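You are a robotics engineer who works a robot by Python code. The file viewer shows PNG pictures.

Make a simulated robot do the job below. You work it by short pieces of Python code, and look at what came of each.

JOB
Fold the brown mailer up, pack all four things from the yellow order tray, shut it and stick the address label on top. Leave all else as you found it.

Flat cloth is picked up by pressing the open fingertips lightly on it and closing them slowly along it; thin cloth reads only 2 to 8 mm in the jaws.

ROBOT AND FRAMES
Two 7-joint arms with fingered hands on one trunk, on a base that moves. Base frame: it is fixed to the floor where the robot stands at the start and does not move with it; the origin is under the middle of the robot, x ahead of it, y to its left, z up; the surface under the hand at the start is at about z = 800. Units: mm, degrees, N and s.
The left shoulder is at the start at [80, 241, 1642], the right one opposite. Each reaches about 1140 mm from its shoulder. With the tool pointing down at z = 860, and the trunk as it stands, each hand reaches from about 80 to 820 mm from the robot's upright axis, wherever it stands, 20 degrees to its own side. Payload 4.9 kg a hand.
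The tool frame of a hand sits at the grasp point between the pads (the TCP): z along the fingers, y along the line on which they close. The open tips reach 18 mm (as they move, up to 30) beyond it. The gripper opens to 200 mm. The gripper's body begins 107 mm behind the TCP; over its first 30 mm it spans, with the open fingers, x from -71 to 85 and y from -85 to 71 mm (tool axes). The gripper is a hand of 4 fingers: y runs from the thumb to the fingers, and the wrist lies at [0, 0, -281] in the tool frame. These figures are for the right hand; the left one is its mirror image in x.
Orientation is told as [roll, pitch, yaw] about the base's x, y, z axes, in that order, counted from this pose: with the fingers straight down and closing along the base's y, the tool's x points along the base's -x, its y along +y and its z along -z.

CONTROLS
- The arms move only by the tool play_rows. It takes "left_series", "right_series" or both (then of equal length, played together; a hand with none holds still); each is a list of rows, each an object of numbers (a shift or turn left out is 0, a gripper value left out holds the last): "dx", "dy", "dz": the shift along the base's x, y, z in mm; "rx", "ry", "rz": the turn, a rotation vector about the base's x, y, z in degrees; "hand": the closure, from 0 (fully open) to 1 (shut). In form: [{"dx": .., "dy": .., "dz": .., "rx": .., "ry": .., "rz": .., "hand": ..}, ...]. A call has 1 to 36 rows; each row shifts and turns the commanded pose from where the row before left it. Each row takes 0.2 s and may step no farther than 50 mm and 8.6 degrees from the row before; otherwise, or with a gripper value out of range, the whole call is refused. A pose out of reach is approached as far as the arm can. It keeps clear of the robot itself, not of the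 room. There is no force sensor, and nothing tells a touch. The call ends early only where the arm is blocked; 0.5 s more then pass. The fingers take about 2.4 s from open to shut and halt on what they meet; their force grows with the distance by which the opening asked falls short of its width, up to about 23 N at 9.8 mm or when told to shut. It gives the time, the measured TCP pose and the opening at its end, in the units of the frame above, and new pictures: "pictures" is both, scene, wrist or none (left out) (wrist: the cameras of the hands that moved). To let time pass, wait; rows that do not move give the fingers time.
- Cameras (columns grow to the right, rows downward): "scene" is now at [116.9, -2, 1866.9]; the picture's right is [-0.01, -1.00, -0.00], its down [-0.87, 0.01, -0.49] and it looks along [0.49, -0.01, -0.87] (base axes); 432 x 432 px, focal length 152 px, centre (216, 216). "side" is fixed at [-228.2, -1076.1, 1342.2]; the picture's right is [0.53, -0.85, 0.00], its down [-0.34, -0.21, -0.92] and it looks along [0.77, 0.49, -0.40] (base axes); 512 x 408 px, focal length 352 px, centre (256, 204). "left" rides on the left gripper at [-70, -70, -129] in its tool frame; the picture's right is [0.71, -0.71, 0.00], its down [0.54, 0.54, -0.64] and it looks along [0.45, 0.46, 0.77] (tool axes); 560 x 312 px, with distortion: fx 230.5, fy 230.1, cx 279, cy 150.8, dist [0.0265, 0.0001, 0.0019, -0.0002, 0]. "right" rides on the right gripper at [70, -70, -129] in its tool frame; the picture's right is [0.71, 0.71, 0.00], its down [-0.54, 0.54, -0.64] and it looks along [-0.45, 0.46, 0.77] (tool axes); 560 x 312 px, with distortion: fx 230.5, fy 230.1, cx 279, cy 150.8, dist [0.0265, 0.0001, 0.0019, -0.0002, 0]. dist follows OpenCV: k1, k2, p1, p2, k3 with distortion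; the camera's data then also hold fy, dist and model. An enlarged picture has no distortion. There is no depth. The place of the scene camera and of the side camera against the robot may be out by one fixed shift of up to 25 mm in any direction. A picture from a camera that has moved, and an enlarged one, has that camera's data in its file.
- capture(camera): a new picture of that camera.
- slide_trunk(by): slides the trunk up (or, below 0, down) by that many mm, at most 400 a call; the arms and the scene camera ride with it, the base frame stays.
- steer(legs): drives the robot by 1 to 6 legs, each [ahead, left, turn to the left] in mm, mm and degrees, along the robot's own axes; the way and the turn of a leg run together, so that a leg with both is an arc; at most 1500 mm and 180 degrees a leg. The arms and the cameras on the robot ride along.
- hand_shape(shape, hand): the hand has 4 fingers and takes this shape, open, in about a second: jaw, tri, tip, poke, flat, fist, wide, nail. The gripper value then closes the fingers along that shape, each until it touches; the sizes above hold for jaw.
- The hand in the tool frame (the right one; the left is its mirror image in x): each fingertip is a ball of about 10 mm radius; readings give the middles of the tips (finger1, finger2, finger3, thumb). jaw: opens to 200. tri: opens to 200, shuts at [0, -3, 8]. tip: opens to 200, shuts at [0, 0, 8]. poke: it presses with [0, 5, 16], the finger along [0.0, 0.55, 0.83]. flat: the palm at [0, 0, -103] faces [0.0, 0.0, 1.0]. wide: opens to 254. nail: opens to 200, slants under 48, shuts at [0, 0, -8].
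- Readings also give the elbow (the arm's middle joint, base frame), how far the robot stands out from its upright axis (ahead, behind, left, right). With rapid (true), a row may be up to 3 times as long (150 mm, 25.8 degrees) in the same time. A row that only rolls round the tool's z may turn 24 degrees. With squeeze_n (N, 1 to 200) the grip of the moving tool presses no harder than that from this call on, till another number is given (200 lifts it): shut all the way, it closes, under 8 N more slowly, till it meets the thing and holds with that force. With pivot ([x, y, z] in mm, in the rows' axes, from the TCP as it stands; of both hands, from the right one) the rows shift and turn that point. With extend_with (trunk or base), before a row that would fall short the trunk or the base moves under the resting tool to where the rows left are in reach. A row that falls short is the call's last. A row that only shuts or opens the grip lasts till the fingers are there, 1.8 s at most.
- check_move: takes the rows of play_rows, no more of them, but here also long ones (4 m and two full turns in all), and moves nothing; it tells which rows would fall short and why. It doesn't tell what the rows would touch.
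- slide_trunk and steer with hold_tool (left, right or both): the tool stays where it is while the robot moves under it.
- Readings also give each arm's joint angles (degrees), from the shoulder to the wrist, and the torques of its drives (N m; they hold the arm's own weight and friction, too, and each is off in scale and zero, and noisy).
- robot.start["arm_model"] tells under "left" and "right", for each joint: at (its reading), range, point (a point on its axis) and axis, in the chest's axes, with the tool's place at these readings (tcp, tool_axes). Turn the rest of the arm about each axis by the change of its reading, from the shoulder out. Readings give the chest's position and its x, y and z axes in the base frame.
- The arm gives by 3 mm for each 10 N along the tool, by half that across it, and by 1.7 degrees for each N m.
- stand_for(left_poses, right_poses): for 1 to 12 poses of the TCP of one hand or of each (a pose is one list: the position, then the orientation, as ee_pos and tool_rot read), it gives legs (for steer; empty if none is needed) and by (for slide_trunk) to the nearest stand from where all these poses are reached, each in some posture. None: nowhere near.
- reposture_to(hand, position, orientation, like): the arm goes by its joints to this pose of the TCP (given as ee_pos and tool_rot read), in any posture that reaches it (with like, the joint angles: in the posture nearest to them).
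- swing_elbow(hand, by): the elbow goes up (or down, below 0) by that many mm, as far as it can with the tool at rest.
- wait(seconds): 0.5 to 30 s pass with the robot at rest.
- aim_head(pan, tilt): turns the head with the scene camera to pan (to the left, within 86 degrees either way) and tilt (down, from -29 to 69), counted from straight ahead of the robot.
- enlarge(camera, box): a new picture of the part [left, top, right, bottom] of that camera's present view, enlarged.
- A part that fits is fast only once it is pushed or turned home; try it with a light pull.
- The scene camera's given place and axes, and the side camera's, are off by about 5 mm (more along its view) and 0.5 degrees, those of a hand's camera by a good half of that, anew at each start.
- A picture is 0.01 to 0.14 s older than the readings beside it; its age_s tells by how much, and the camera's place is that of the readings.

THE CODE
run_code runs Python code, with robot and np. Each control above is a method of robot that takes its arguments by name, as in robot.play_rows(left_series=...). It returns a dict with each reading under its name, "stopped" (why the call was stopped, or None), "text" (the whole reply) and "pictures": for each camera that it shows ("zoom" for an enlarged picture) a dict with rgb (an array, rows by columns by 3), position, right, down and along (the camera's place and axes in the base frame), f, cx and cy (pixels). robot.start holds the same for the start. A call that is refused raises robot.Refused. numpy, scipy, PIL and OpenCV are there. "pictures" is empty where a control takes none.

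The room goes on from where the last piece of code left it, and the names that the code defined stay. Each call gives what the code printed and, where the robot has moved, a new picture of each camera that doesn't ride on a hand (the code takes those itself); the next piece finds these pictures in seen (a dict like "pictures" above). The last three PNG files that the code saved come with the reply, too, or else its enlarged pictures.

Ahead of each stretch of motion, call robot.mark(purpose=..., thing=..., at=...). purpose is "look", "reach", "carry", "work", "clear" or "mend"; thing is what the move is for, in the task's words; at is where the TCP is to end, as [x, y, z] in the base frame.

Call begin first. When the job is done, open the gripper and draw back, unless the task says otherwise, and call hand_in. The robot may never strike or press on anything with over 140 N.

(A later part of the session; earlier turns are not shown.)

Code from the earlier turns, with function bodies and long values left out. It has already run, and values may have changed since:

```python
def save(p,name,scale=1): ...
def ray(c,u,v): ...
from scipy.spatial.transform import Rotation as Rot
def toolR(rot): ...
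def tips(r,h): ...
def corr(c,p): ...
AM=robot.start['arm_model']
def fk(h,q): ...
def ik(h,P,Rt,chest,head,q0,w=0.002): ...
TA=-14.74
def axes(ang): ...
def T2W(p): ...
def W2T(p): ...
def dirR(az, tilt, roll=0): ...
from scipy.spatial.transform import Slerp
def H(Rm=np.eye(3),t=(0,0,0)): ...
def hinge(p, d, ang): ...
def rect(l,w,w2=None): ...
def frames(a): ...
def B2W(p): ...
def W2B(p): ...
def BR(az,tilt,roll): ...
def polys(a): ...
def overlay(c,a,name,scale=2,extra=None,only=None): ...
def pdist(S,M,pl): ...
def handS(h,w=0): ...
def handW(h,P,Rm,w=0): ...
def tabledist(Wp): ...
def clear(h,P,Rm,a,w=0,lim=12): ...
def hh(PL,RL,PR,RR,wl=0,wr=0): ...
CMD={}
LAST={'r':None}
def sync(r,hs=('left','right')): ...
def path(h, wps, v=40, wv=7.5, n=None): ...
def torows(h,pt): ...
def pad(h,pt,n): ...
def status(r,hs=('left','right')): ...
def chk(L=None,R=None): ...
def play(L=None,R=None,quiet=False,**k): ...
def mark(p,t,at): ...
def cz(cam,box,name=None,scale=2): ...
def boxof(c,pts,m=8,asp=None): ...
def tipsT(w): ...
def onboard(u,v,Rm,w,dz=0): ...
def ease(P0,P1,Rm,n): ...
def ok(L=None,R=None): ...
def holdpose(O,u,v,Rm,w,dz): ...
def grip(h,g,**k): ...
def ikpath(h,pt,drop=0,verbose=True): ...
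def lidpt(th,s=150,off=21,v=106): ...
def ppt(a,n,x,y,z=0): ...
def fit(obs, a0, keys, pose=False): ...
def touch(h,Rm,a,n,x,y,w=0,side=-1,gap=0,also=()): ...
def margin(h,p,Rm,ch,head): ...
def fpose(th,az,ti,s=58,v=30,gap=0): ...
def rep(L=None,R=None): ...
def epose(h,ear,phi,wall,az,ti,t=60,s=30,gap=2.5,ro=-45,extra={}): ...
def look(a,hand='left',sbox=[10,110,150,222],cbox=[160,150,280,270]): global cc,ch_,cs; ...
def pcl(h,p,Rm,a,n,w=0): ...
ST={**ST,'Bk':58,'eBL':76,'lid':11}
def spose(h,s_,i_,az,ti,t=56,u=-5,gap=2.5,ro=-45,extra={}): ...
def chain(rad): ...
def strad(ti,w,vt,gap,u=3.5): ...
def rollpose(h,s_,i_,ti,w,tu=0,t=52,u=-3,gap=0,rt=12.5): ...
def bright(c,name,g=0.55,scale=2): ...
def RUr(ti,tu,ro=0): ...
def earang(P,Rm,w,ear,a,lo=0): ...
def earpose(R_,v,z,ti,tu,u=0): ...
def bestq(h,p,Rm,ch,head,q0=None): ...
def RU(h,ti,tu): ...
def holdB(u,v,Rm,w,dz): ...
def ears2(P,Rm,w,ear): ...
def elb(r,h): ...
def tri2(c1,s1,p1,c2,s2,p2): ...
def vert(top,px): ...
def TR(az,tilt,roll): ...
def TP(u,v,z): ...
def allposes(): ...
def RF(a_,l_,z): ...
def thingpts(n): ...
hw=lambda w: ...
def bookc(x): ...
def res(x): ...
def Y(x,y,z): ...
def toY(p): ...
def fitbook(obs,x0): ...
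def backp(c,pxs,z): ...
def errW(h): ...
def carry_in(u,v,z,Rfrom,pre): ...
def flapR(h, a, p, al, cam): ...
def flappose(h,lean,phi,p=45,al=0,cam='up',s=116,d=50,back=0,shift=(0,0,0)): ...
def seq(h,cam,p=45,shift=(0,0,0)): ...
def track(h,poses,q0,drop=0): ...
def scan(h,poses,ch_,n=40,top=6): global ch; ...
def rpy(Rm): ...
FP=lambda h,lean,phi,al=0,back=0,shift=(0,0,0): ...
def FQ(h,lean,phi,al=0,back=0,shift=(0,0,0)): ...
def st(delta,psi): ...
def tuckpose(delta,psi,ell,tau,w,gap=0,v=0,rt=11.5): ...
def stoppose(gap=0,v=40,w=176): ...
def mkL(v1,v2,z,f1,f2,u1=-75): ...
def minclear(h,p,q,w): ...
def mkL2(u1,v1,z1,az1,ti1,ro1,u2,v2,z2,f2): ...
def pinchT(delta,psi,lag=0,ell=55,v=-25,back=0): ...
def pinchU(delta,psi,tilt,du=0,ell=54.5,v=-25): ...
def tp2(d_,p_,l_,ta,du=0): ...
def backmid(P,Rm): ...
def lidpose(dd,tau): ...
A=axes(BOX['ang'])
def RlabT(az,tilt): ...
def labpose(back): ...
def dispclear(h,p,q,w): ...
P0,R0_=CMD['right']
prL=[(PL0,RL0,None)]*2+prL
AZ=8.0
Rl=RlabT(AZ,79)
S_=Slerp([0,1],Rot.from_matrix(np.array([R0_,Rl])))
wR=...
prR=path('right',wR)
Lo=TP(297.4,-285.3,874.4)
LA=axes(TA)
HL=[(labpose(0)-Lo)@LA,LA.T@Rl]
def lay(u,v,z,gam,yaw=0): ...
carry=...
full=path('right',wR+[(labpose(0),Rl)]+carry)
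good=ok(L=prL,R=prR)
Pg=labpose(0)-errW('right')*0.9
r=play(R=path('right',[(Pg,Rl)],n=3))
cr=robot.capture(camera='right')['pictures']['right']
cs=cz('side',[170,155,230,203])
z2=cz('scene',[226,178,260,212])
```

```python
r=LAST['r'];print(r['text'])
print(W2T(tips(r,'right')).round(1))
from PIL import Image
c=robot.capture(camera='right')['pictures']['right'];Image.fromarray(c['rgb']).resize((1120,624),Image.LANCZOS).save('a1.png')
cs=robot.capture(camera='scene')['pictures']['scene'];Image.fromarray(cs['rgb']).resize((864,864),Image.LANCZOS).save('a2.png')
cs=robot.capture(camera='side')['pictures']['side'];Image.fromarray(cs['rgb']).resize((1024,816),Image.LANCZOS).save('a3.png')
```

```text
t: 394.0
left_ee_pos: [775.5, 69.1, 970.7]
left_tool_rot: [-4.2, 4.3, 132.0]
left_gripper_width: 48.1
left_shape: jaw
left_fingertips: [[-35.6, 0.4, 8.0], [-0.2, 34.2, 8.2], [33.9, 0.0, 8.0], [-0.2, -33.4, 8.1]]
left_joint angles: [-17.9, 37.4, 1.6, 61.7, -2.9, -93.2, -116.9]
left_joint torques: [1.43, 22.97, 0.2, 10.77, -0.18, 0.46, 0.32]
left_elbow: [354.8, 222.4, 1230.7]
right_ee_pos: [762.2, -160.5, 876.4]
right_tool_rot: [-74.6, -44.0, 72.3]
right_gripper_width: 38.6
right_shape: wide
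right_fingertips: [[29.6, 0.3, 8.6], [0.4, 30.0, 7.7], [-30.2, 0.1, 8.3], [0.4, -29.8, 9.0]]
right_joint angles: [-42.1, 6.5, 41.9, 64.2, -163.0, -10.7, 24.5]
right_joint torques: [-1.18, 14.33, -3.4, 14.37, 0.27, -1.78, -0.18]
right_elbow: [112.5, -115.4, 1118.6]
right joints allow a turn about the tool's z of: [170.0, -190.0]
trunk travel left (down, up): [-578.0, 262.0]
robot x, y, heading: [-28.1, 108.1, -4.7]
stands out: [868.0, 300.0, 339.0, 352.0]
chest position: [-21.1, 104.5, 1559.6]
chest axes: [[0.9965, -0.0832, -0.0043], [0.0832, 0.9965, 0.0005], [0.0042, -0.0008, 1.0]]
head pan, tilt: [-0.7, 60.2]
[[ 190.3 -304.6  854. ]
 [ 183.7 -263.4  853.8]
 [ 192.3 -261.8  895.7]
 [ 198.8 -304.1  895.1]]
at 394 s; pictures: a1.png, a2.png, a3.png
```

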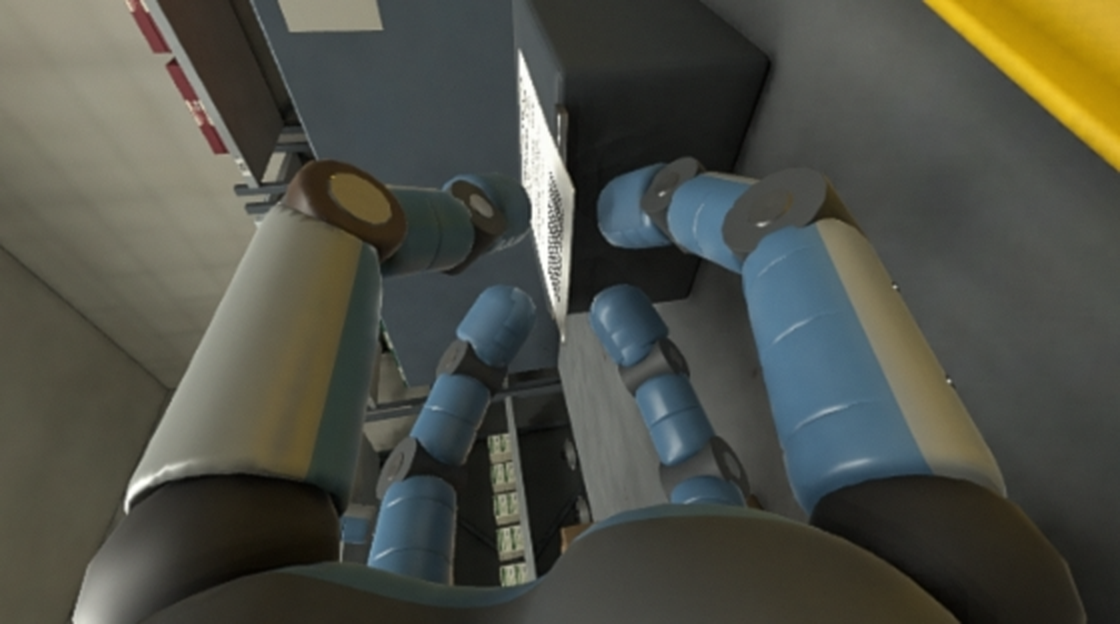

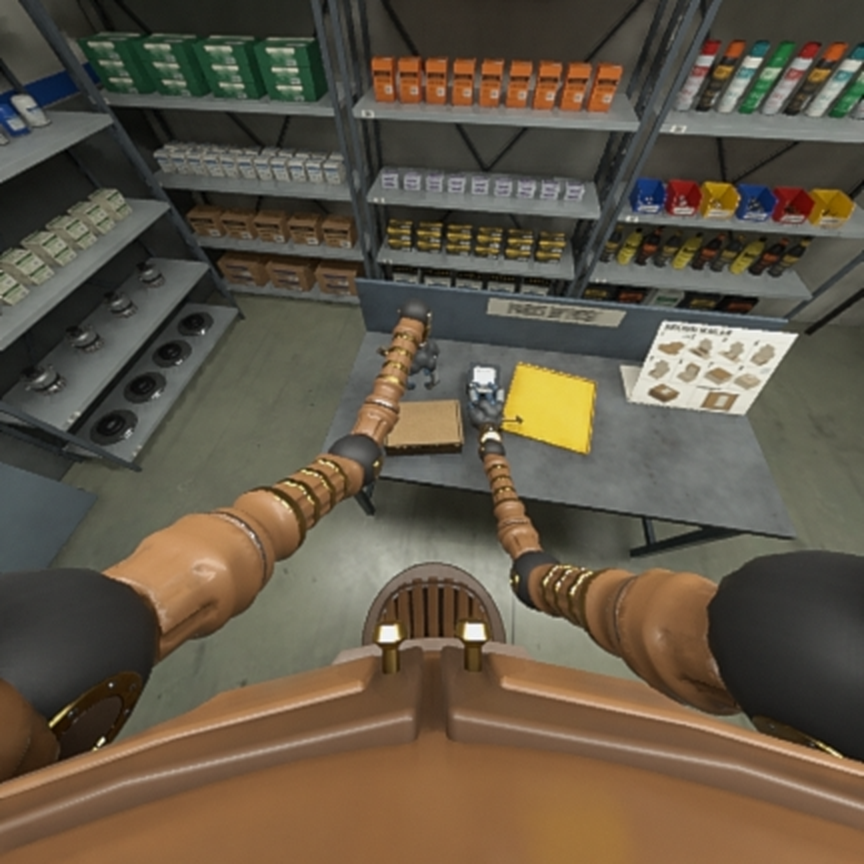

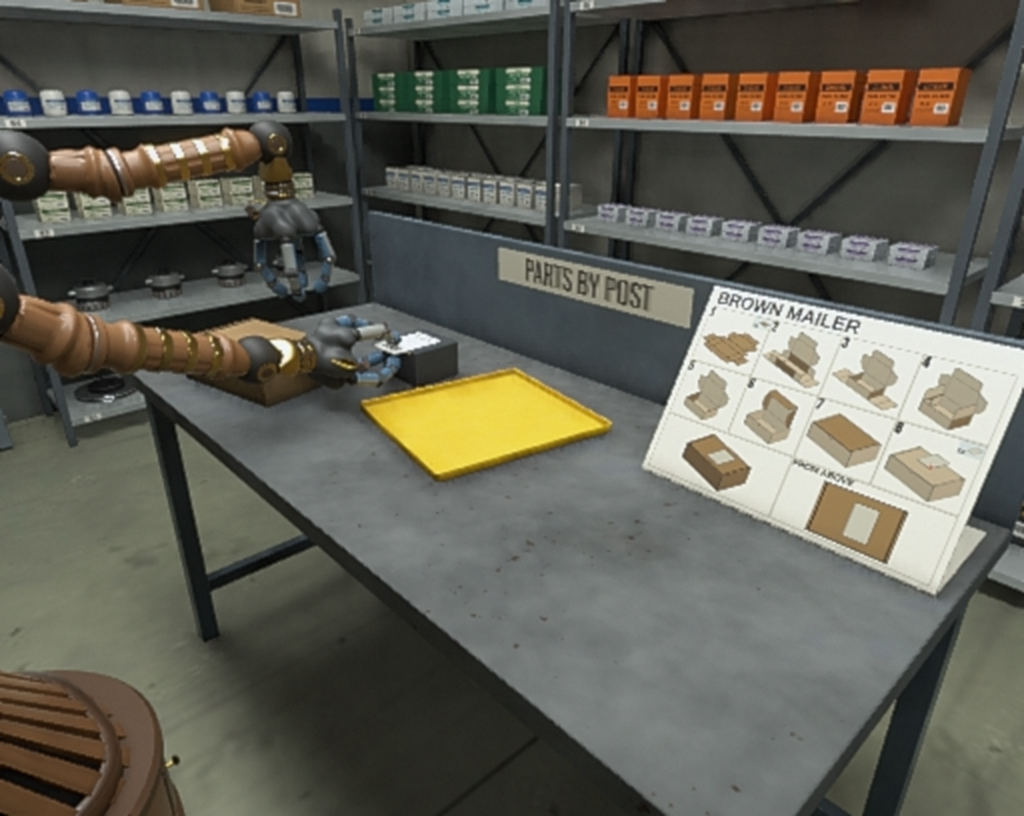

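```python
P0=CMD['right'][0]+LA@[2,0,0]
mark('reach','address label',P0)
r=play(R=[(P0,Rl,hw(30)),(P0,Rl,1.0),(P0,Rl,None),(P0,Rl,None),(P0,Rl,None)],squeeze_n=14,pictures='wrist')
print(W2T(tips(r,'right')).round(1))
c=r['pictures']['right'];Image.fromarray(c['rgb']).resize((1120,624),Image.LANCZOS).save('a1.png')
z=cz('right',[220,20,340,200],'a2.png',2)
z=cz('side',[150,140,250,215],'a3.png',2)
```

```text
right B [ 126.9 -228.8   76.2] err [ 2.7 -0.2  1.5] rot 0.2 w 4.3 q [-41.3, 6.8, 41.4, 63.9, -163.8, -10.8, 25.1] tq [-1.34, 12.56, -4.15, 12.38, 0.23, -1.46, -0.1] 
   tips [[10.1, 0.1, 7.1], [-1.1, 10.9, 8.3], [-11.3, 0.0, 7.9], [0.2, -10.7, 6.6]]
t 396.3 stopped None
[[ 192.5 -291.2  869.8]
 [ 191.6 -275.6  869.8]
 [ 194.1 -275.8  884.5]
 [ 194.9 -291.5  884.2]]
at 396 s; pictures: scene, side, a1.png, a2.png, a3.png
```

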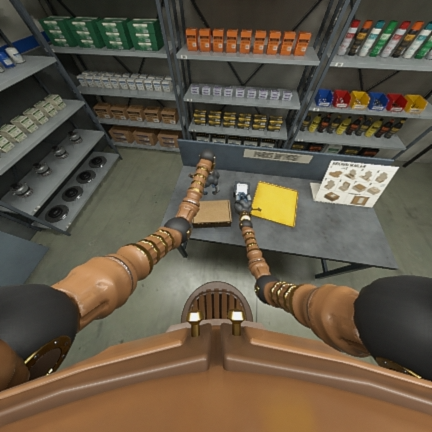

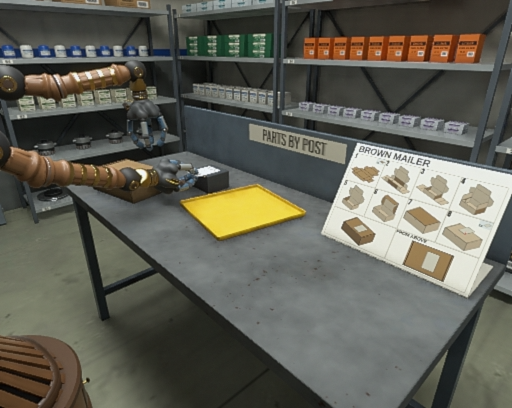

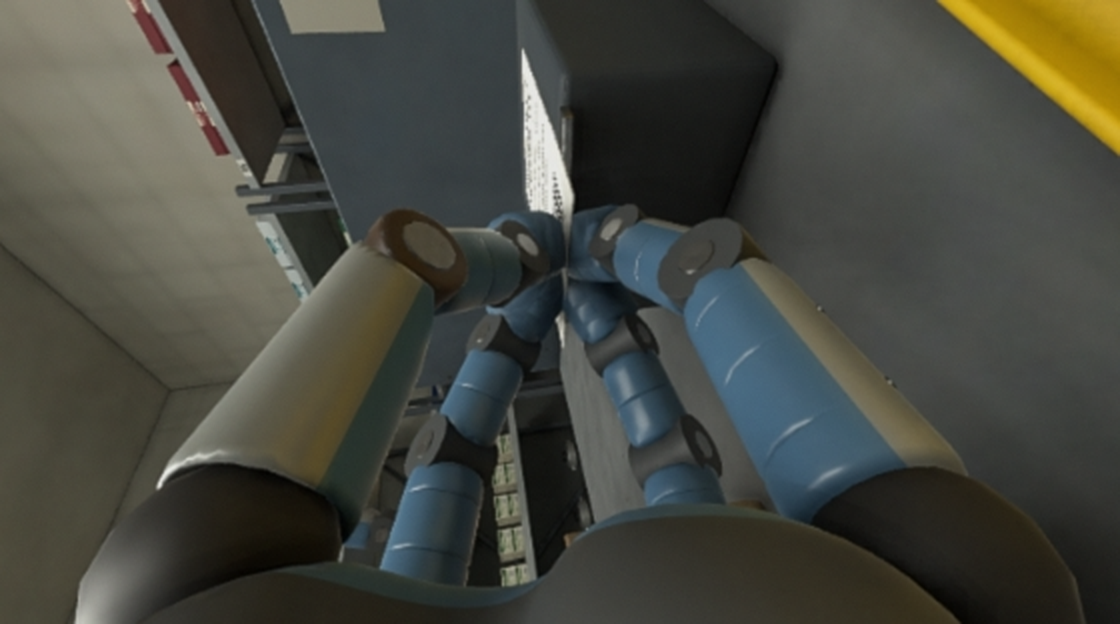

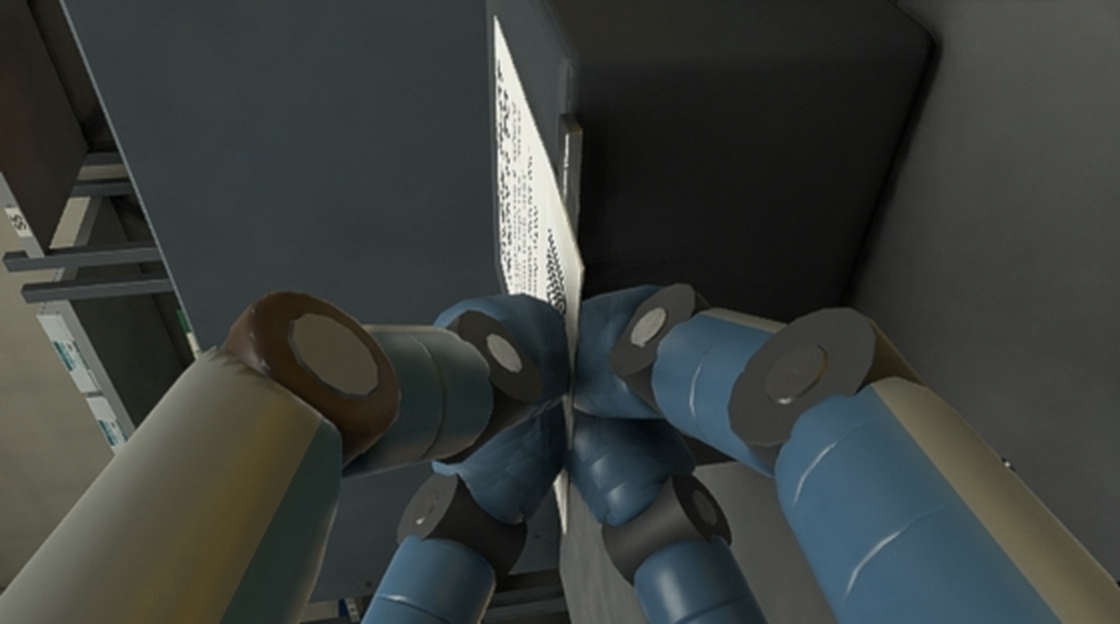

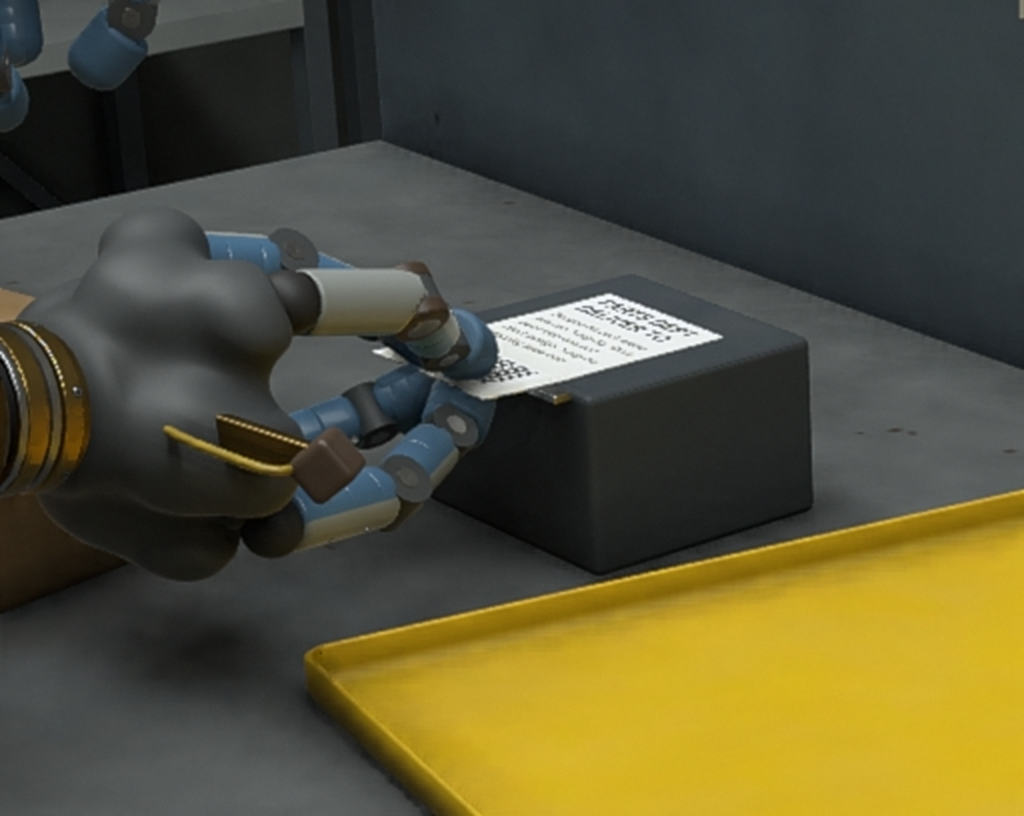

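```python
Pg=np.array(r['right_ee_pos']);Rg=toolR(r['right_tool_rot'])
HL=[(Pg-Lo)@LA,LA.T@Rg];print(HL)
P1=P0+LA@[-25,0,10]
pp=path('right',[(P1,Rl,None,7)])
if ok(R=pp):
    mark('work','address label',P1)
    r=play(R=pp,pictures='wrist')
    z=cz('right',[220,20,340,200],'a2.png',2)
    z=cz('side',[150,140,250,215],'a3.png',2)
```

```text
[array([-111.37802695,    0.35264426,    3.8       ]), array([[-0.03720837, -0.22898365,  0.97271888],
       [-0.71958977,  0.68155963,  0.13291738],
       [-0.69340183, -0.69501292, -0.19013402]])]
right B [ 102.5 -222.9   86.5] err [2.8 0.6 1.8] rot 0.1 w 4.2 q [-49.0, 1.9, 43.6, 70.1, -135.7, -10.8, 1.3] tq [-0.66, 12.31, -2.94, 13.55, 0.08, -1.4, -0.17] 
   tips [[10.1, 0.1, 7.1], [0.8, 10.5, 7.9], [-11.3, 0.0, 7.9], [0.2, -10.7, 6.6]]
t 397.6 stopped None
at 398 s; pictures: scene, side, a2.png, a3.png
```

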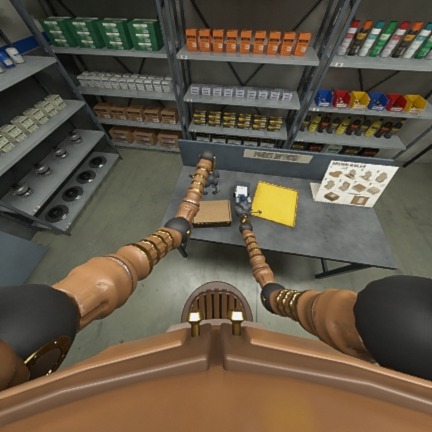

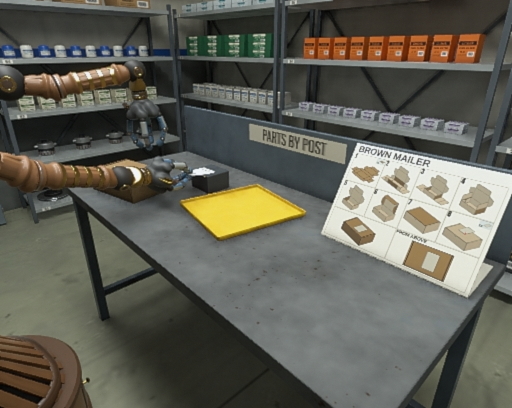

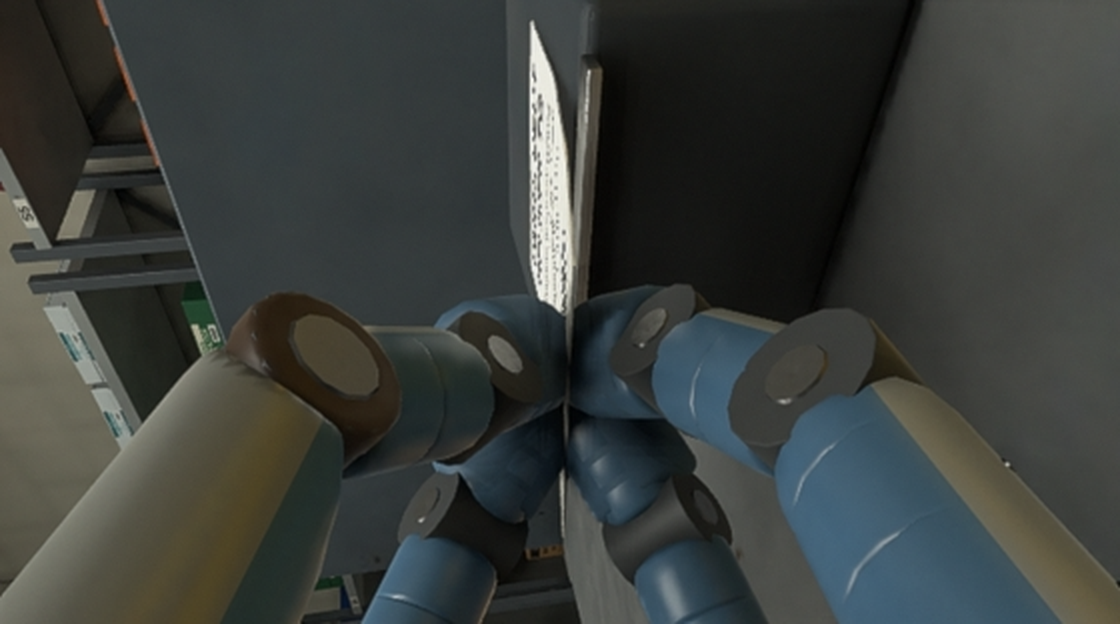

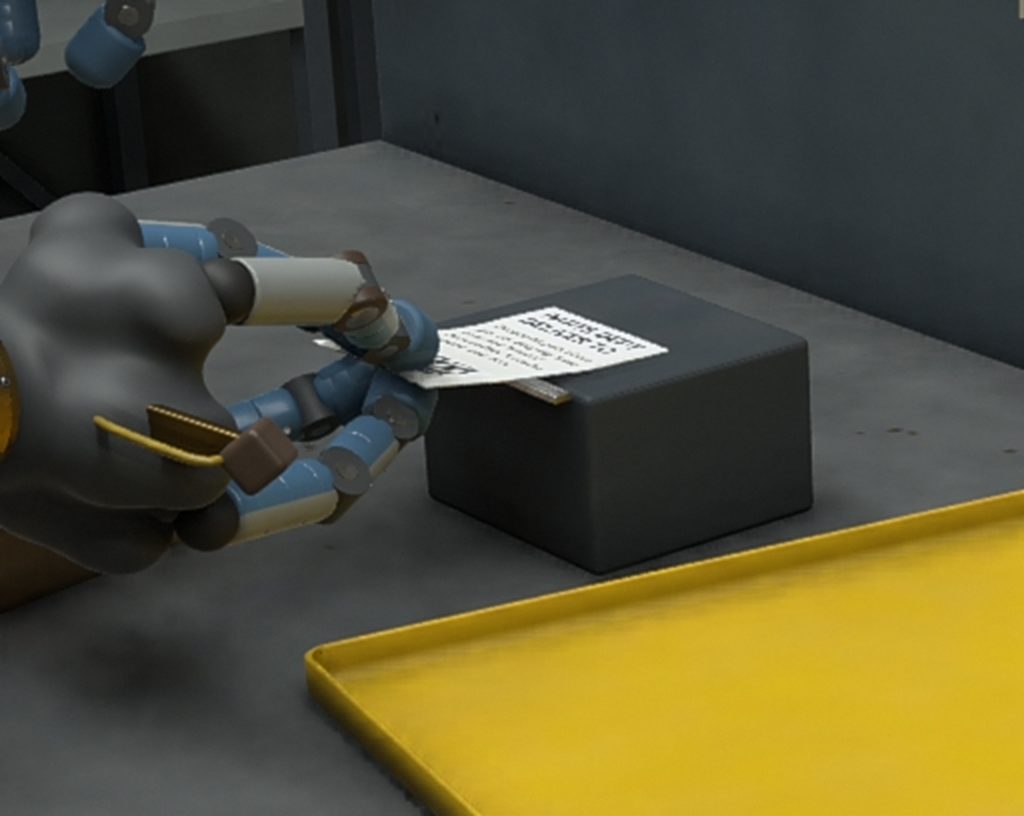

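```python
P2=P0+LA@[-70,0,60]
pp=path('right',[(P2,Rl,None,20)])
if ok(R=pp):
    mark('carry','address label',P2)
    r=play(R=pp,pictures='wrist')
    zr=cz('right',[180,0,380,220],'a2.png',2)
    zs=cz('side',[130,125,230,200],'a3.png',2)
    zc=cz('scene',[215,170,275,230],'a1.png',2)
```

```text
right B [  58.1 -216.1  135.1] err [ 2.4 -1.7  0.4] rot 0.3 w 4.2 q [-52.6, -8.6, 36.4, 85.8, -83.5, -17.2, -42.9] tq [-1.54, 7.2, -0.99, 14.29, -0.27, -0.18, -0.13] 
   tips [[10.1, 0.1, 7.1], [0.8, 10.5, 7.9], [-10.1, 0.0, 8.4], [0.2, -10.7, 6.6]]
t 399.5 stopped None
at 400 s; pictures: scene, side, a2.png, a3.png, a1.png
```

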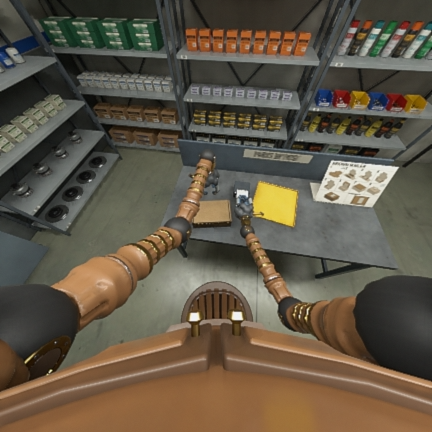

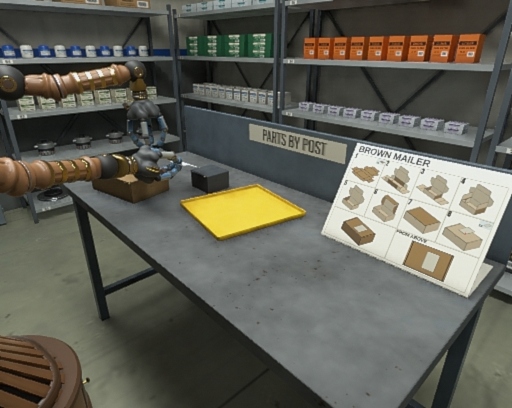

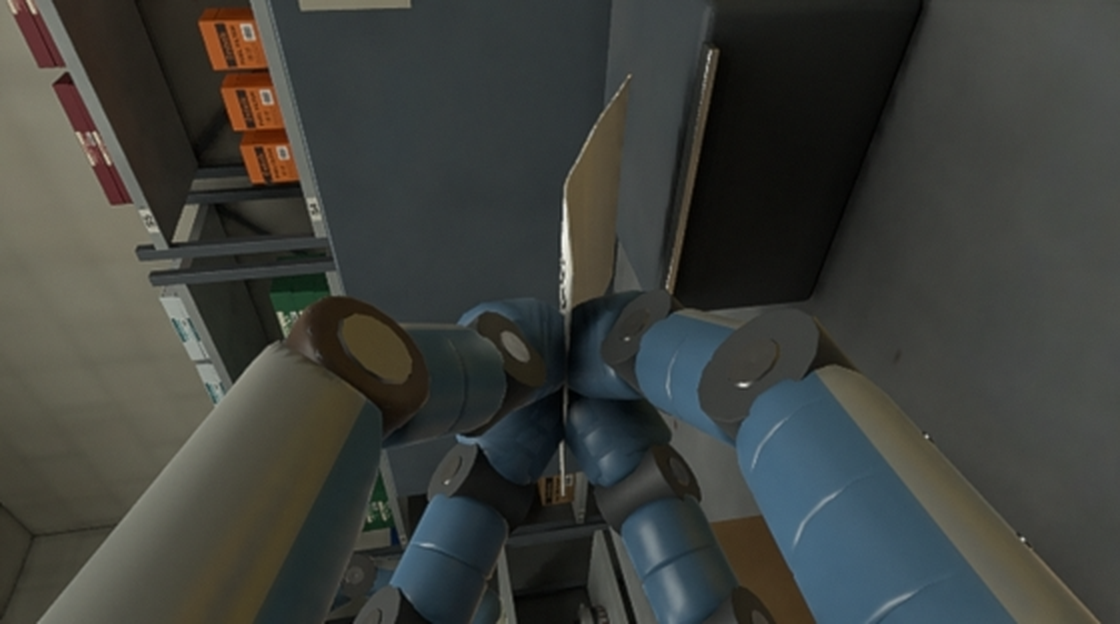

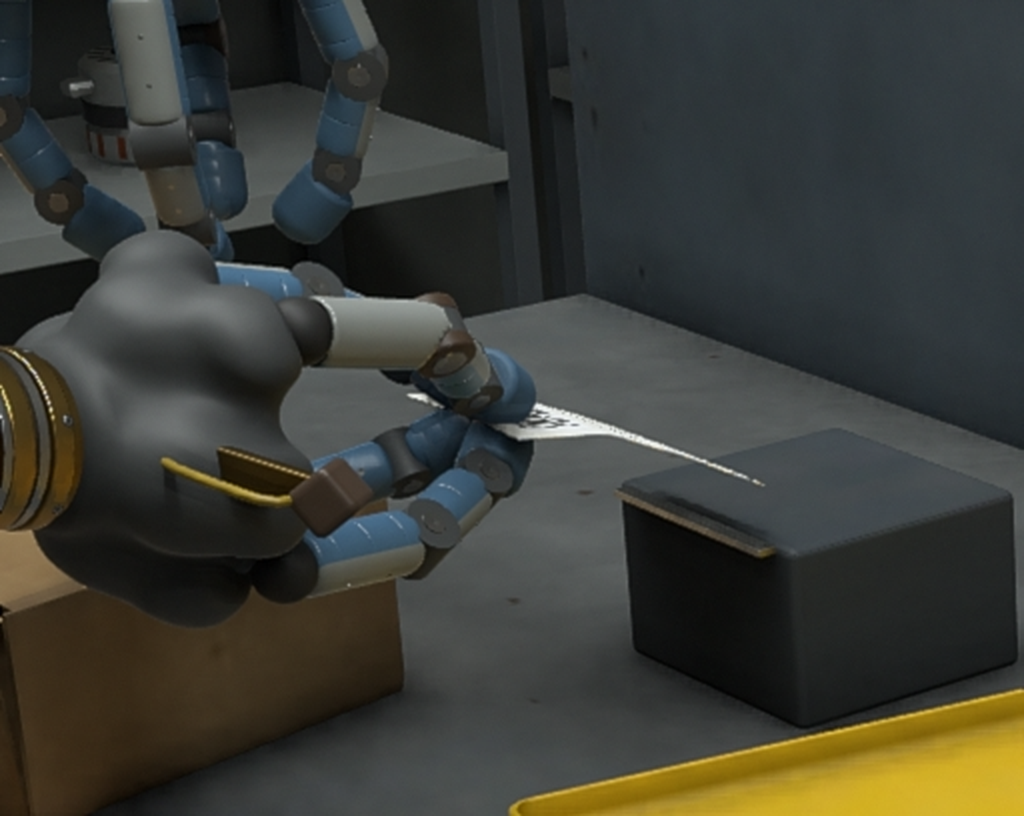

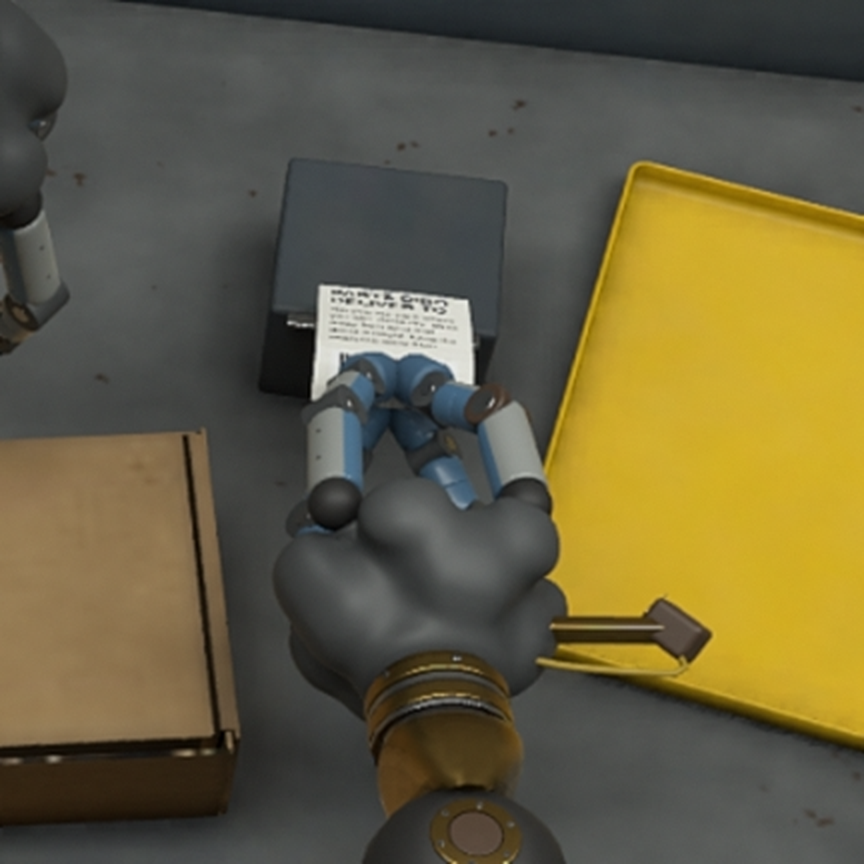

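```python
print(zr['rgb'].shape,zs['rgb'].shape,zc['rgb'].shape)
def tri_(obs):
    M=np.zeros((3,3));b=np.zeros(3);rs=[]
    for c,p in obs:
        d=ray(c,*p) if True else None
        rs.append(d)
    return rs
try: print(tri_([(zr,(629/2,75/2))]))
except Exception as e: print(e)
```

```text
(312, 560, 3) (408, 512, 3) (432, 432, 3)
[(array([ 560.4, -228.1,  961.7]), array([ 0.9548883 ,  0.09190761, -0.28238507]))]
at 400 s; pictures: none, as the robot has not moved
```

```python
def triang(obs):
    M=np.zeros((3,3));b=np.zeros(3);rs=[]
    for c,p in obs:
        o,d=ray(c,p[0]/2,p[1]/2);Q=np.eye(3)-np.outer(d,d);M+=Q;b+=Q@o;rs.append((o,Q))
    X=np.linalg.solve(M,b);return X,[round(np.linalg.norm(Q@(X-o)),1) for o,Q in rs]
FR,e=triang([(zr,(629,75)),(zs,(765,486)),(zc,(469,299))]);print(W2T(FR),e)
NR,e=triang([(zs,(520,440)),(zr,(566,300))]);print(W2T(NR),e)
NL,e=triang([(zs,(408,396)),(zr,(562,492))]);print(W2T(NL),e)
FL=backp(zc,[(319,285)],FR[2])[0];print(W2T(FL),np.linalg.norm(FL-FR))
Ph=np.array(r['right_ee_pos']);Rh=toolR(r['right_tool_rot'])
print('tcp',W2T(Ph),'tips',W2T(tips(r,'right').mean(0)))
for n,X in zip(['FR','FL','NR','NL'],[FR,FL,NR,NL]): print(n,((X-tips(r,'right').mean(0))@LA).round(1))
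```

```text
[ 219.50530677 -323.92288878  894.90418755] [np.float64(1.5), np.float64(0.6), np.float64(1.7)]
[ 121.59500864 -312.69192124  932.89781332] [np.float64(1.9), np.float64(1.9)]
[ 112.94144372 -251.56038231  935.50324043] [np.float64(0.2), np.float64(0.2)]
[ 218.55772873 -248.50780047  894.90418755] 75.42104115523392
tcp [ 116.01585894 -286.51068126  937.1       ] tips [ 123.30154957 -285.7093956   935.49072117]
FR [ 96.2 -38.2 -40.6]
FL [ 95.3  37.2 -40.6]
NR [ -1.7 -27.   -2.6]
NL [-10.4  34.1   0. ]
at 400 s; pictures: none, as the robot has not moved
```

```python
def tpose(u,v,z,pitch,yaw=0):
    Rw=A@axes(yaw)@Rot.from_rotvec([0,np.radians(pitch-11),0]).as_matrix()@HL[1]
    return B2W((u,v,z))-7.5*Rw[:,2],Rw
print(W2B(tips(r,'right').mean(0)))
for pitch in (15,20,25,31,36):
    for u,z in ((-30,140),(-36,128),(-38,120),(-40,112)):
        p,q=tpose(u,-12,z,pitch)
        print(pitch,u,z,'|',clear('right',p,q,ST,0,30),'| w24',clear('right',p,q,ST,24,30))
print(AM['left']['range'])
z=cz('side',[385,195,505,300],'a1.png',2)
z=cz('scene',[185,190,245,250],'a2.png',2)
```

```text
[  65.38585411 -216.77516305  133.49072117]
15 -30 140 | F/fing:20 lid/fing:23 tuck/fing:23 | w24 F/fing:13 lid/tip:29 lid/fing:16 tuck/fing:16
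15 -36 128 | F/fing:8 lid/tip:24 lid/fing:12 tuck/fing:12 | w24 F/fing:-0 lid/tip:17 lid/fing:5 tuck/tip:27 tuck/fing:5
15 -38 120 | F/fing:-0 lid/tip:17 lid/fing:5 tuck/tip:28 tuck/fing:5 | w24 F/tip:26 F/fing:-8 lid/tip:9 lid/fing:-1 tuck/tip:20 tuck/fing:-1
15 -40 112 | F/tip:27 F/fing:-8 lid/tip:9 lid/fing:-1 tuck/tip:21 tuck/fing:-1 | w24 F/tip:21 F/fing:-13 lid/tip:1 lid/fing:-7 tuck/tip:13 tuck/fing:-7
20 -30 140 | F/fing:25 lid/fing:28 tuck/fing:28 | w24 F/fing:17 lid/fing:21 tuck/fing:21
20 -36 128 | F/fing:12 lid/tip:26 lid/fing:17 tuck/fing:17 | w24 F/fing:5 lid/tip:19 lid/fing:11 tuck/tip:28 tuck/fing:11
20 -38 120 | F/fing:4 lid/tip:18 lid/fing:10 tuck/tip:28 tuck/fing:10 | w24 F/tip:26 F/fing:-3 lid/tip:11 lid/fing:4 tuck/tip:20 tuck/fing:4
20 -40 112 | F/tip:27 F/fing:-3 lid/tip:10 lid/fing:3 tuck/tip:21 tuck/fing:3 | w24 F/tip:20 F/fing:-9 lid/tip:3 lid/fing:-3 tuck/tip:13 tuck/fing:-3
25 -30 140 | F/fing:30 | w24 F/fing:22 lid/fing:26 tuck/fing:26
25 -36 128 | F/fing:17 lid/tip:27 lid/fing:22 tuck/fing:22 | w24 F/fing:10 lid/tip:20 lid/fing:16 tuck/tip:29 tuck/fing:16
25 -38 120 | F/fing:9 lid/tip:19 lid/fing:15 tuck/tip:29 tuck/fing:15 | w24 F/tip:26 F/fing:3 lid/tip:13 lid/fing:9 tuck/tip:21 tuck/fing:9
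25 -40 112 | F/tip:27 F/fing:2 lid/tip:11 lid/fing:8 tuck/tip:22 tuck/fing:8 | w24 F/tip:20 F/fing:-4 lid/tip:5 lid/fing:1 tuck/tip:14 tuck/fing:1
31 -30 140 |  | w24 F/fing:28
31 -36 128 | F/fing:23 lid/tip:29 lid/fing:28 tuck/fing:28 | w24 F/fing:17 lid/tip:22 lid/fing:22 tuck/fing:22
31 -38 120 | F/fing:16 lid/tip:21 lid/fing:20 tuck/fing:20 | w24 F/tip:26 F/fing:9 lid/tip:14 lid/fing:14 tuck/tip:23 tuck/fing:14
31 -40 112 | F/tip:28 F/fing:8 lid/tip:13 lid/fing:12 tuck/tip:23 tuck/fing:12 | w24 F/tip:20 F/fing:2 lid/tip:6 lid/fing:6 tuck/tip:15 tuck/fing:6
36 -30 140 |  | w24 
36 -36 128 | F/fing:29 lid/fing:30 | w24 F/fing:22 lid/tip:23 lid/fing:25 tuck/fing:26
36 -38 120 | F/fing:21 lid/tip:22 lid/fing:22 tuck/fing:24 | w24 F/tip:27 F/fing:14 lid/tip:15 lid/fing:17 tuck/tip:24 tuck/fing:18
36 -40 112 | F/tip:29 F/fing:13 lid/tip:14 lid/fing:14 tuck/tip:24 tuck/fing:16 | w24 F/tip:21 F/fing:7 lid/tip:8 lid/fing:9 tuck/tip:16 tuck/fing:10
[[-107.0, 107.0], [-66.0, 124.0], [-147.0, 147.0], [2.0, 147.0], [-164.0, 164.0], [-115.0, 115.0], [-172.0, 172.0]]
at 400 s; pictures: a1.png, a2.png
```

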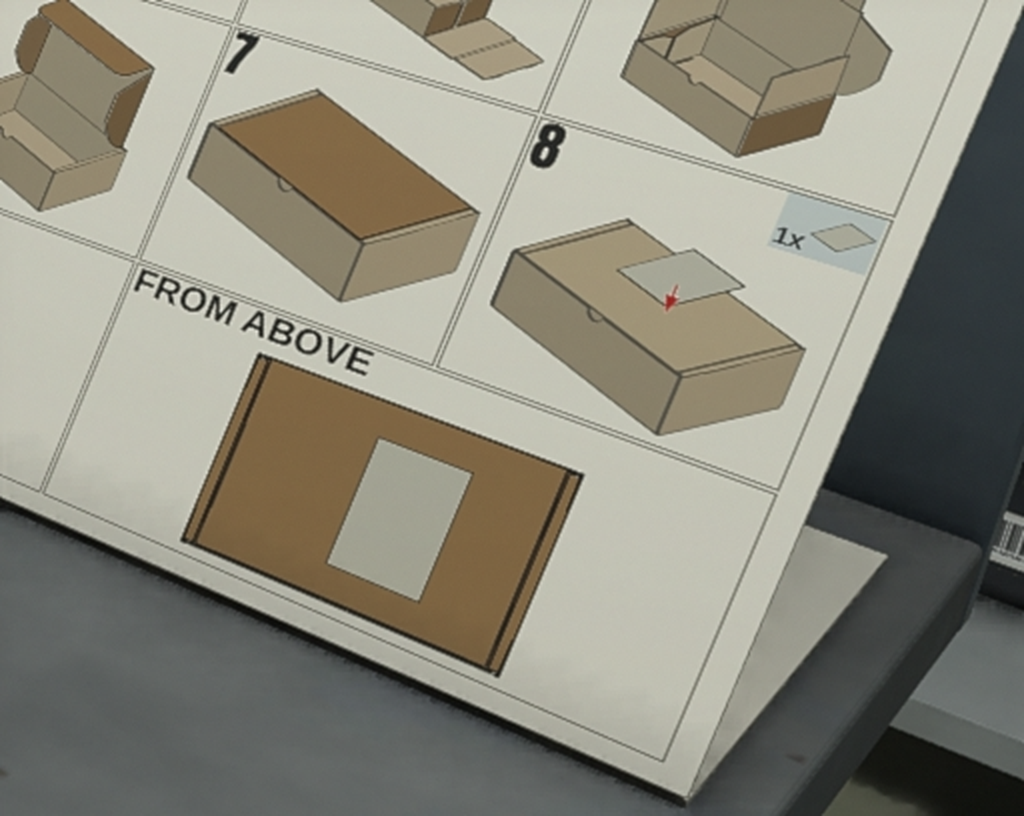

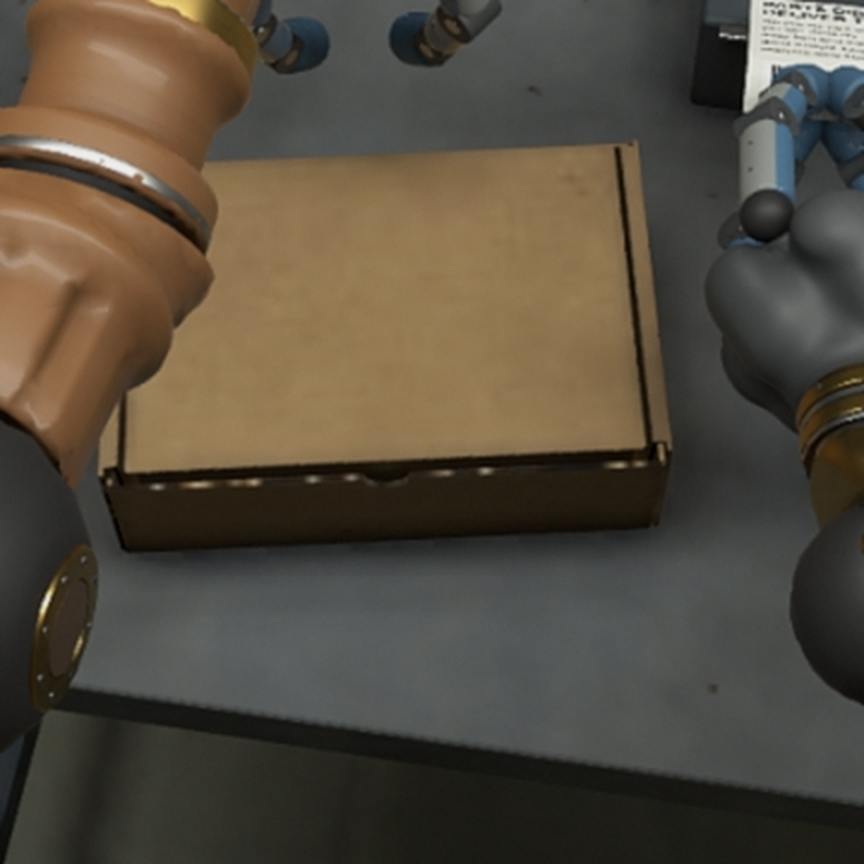

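```python
wp=[tpose(40,-185,160,13,-8)+(None,25),tpose(-5,-90,168,17,-3)+(None,35),tpose(-28,-13,153,20,0)+(None,25)]
pp=path('right',wp)
print(len(pp),ok(R=pp))
PL_,RL_=CMD['left']
tr_=track('right',pp,r['right_joint angles'])
for (p,q,g),t_ in zip(pp,tr_):
    print(W2B(p).round(0),clear('right',p,q,ST,0,20),'hh',round(hh(PL_,RL_,p,q,48,0)),t_[0].round(0),round(t_[3]))
```

```text
9 True
[  45. -202.  151.]  hh 104 [-55. -11.  37.  90. -72. -18. -53.] 52
[  33. -186.  161.]  hh 96 [-58. -13.  37.  93. -64. -20. -60.] 49
[  20. -162.  166.]  hh 86 [-60. -15.  35.  96. -59. -23. -63.] 47
[   5. -131.  169.]  hh 72 [-61. -16.  32.  98. -56. -26. -65.] 46
[  -8. -101.  170.]  hh 65 [-63. -16.  30. 100. -54. -29. -67.] 44
[-17. -76. 170.]  hh 64 [-64. -16.  29. 100. -53. -31. -68.] 43
[-25. -53. 167.]  hh 69 [-65. -15.  27. 100. -53. -33. -68.] 42
[-31. -33. 162.]  hh 76 [-65. -14.  26. 100. -53. -34. -69.] 42
[-35. -14. 156.]  hh 85 [-66. -13.  26.  99. -53. -34. -69.] 41
at 400 s; pictures: scene, side
```

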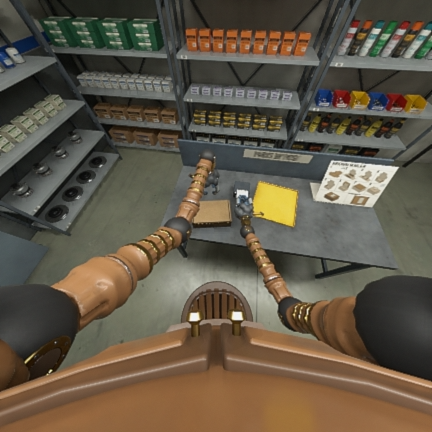

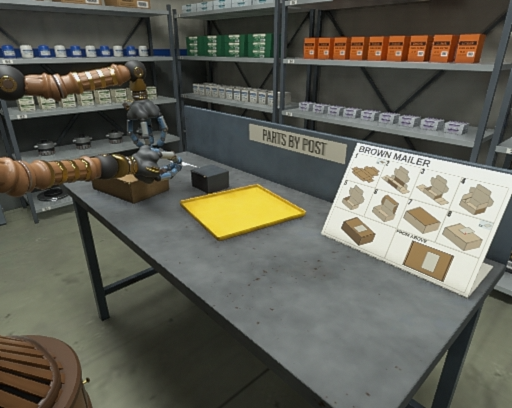

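```python
mark('carry','address label',pp[-1][0])
r=play(R=pp,pictures='wrist')
zr=cz('right',[180,0,380,220],'a1.png',2)
zs=cz('side',[80,125,180,205],'a2.png',2)
zl=robot.capture(camera='left')['pictures']['left'];save(zl,'a3.png',2)
zc=cz('scene',[185,185,245,245],None,2)
```

```text
right B [-32.5 -12.2 156.8] err [2.5 1.8 1.3] rot 0.3 w 3.9 q [-59.5, -12.0, 19.8, 98.9, -53.3, -34.3, -70.7] tq [-1.49, 7.64, -1.13, 14.82, -0.47, 0.92, -0.23] 
   tips [[10.1, 0.1, 7.1], [0.8, 10.5, 7.9], [-10.1, 0.0, 8.4], [0.2, -10.7, 6.6]]
t 401.8 stopped None
at 402 s; pictures: scene, side, a1.png, a2.png, a3.png
```

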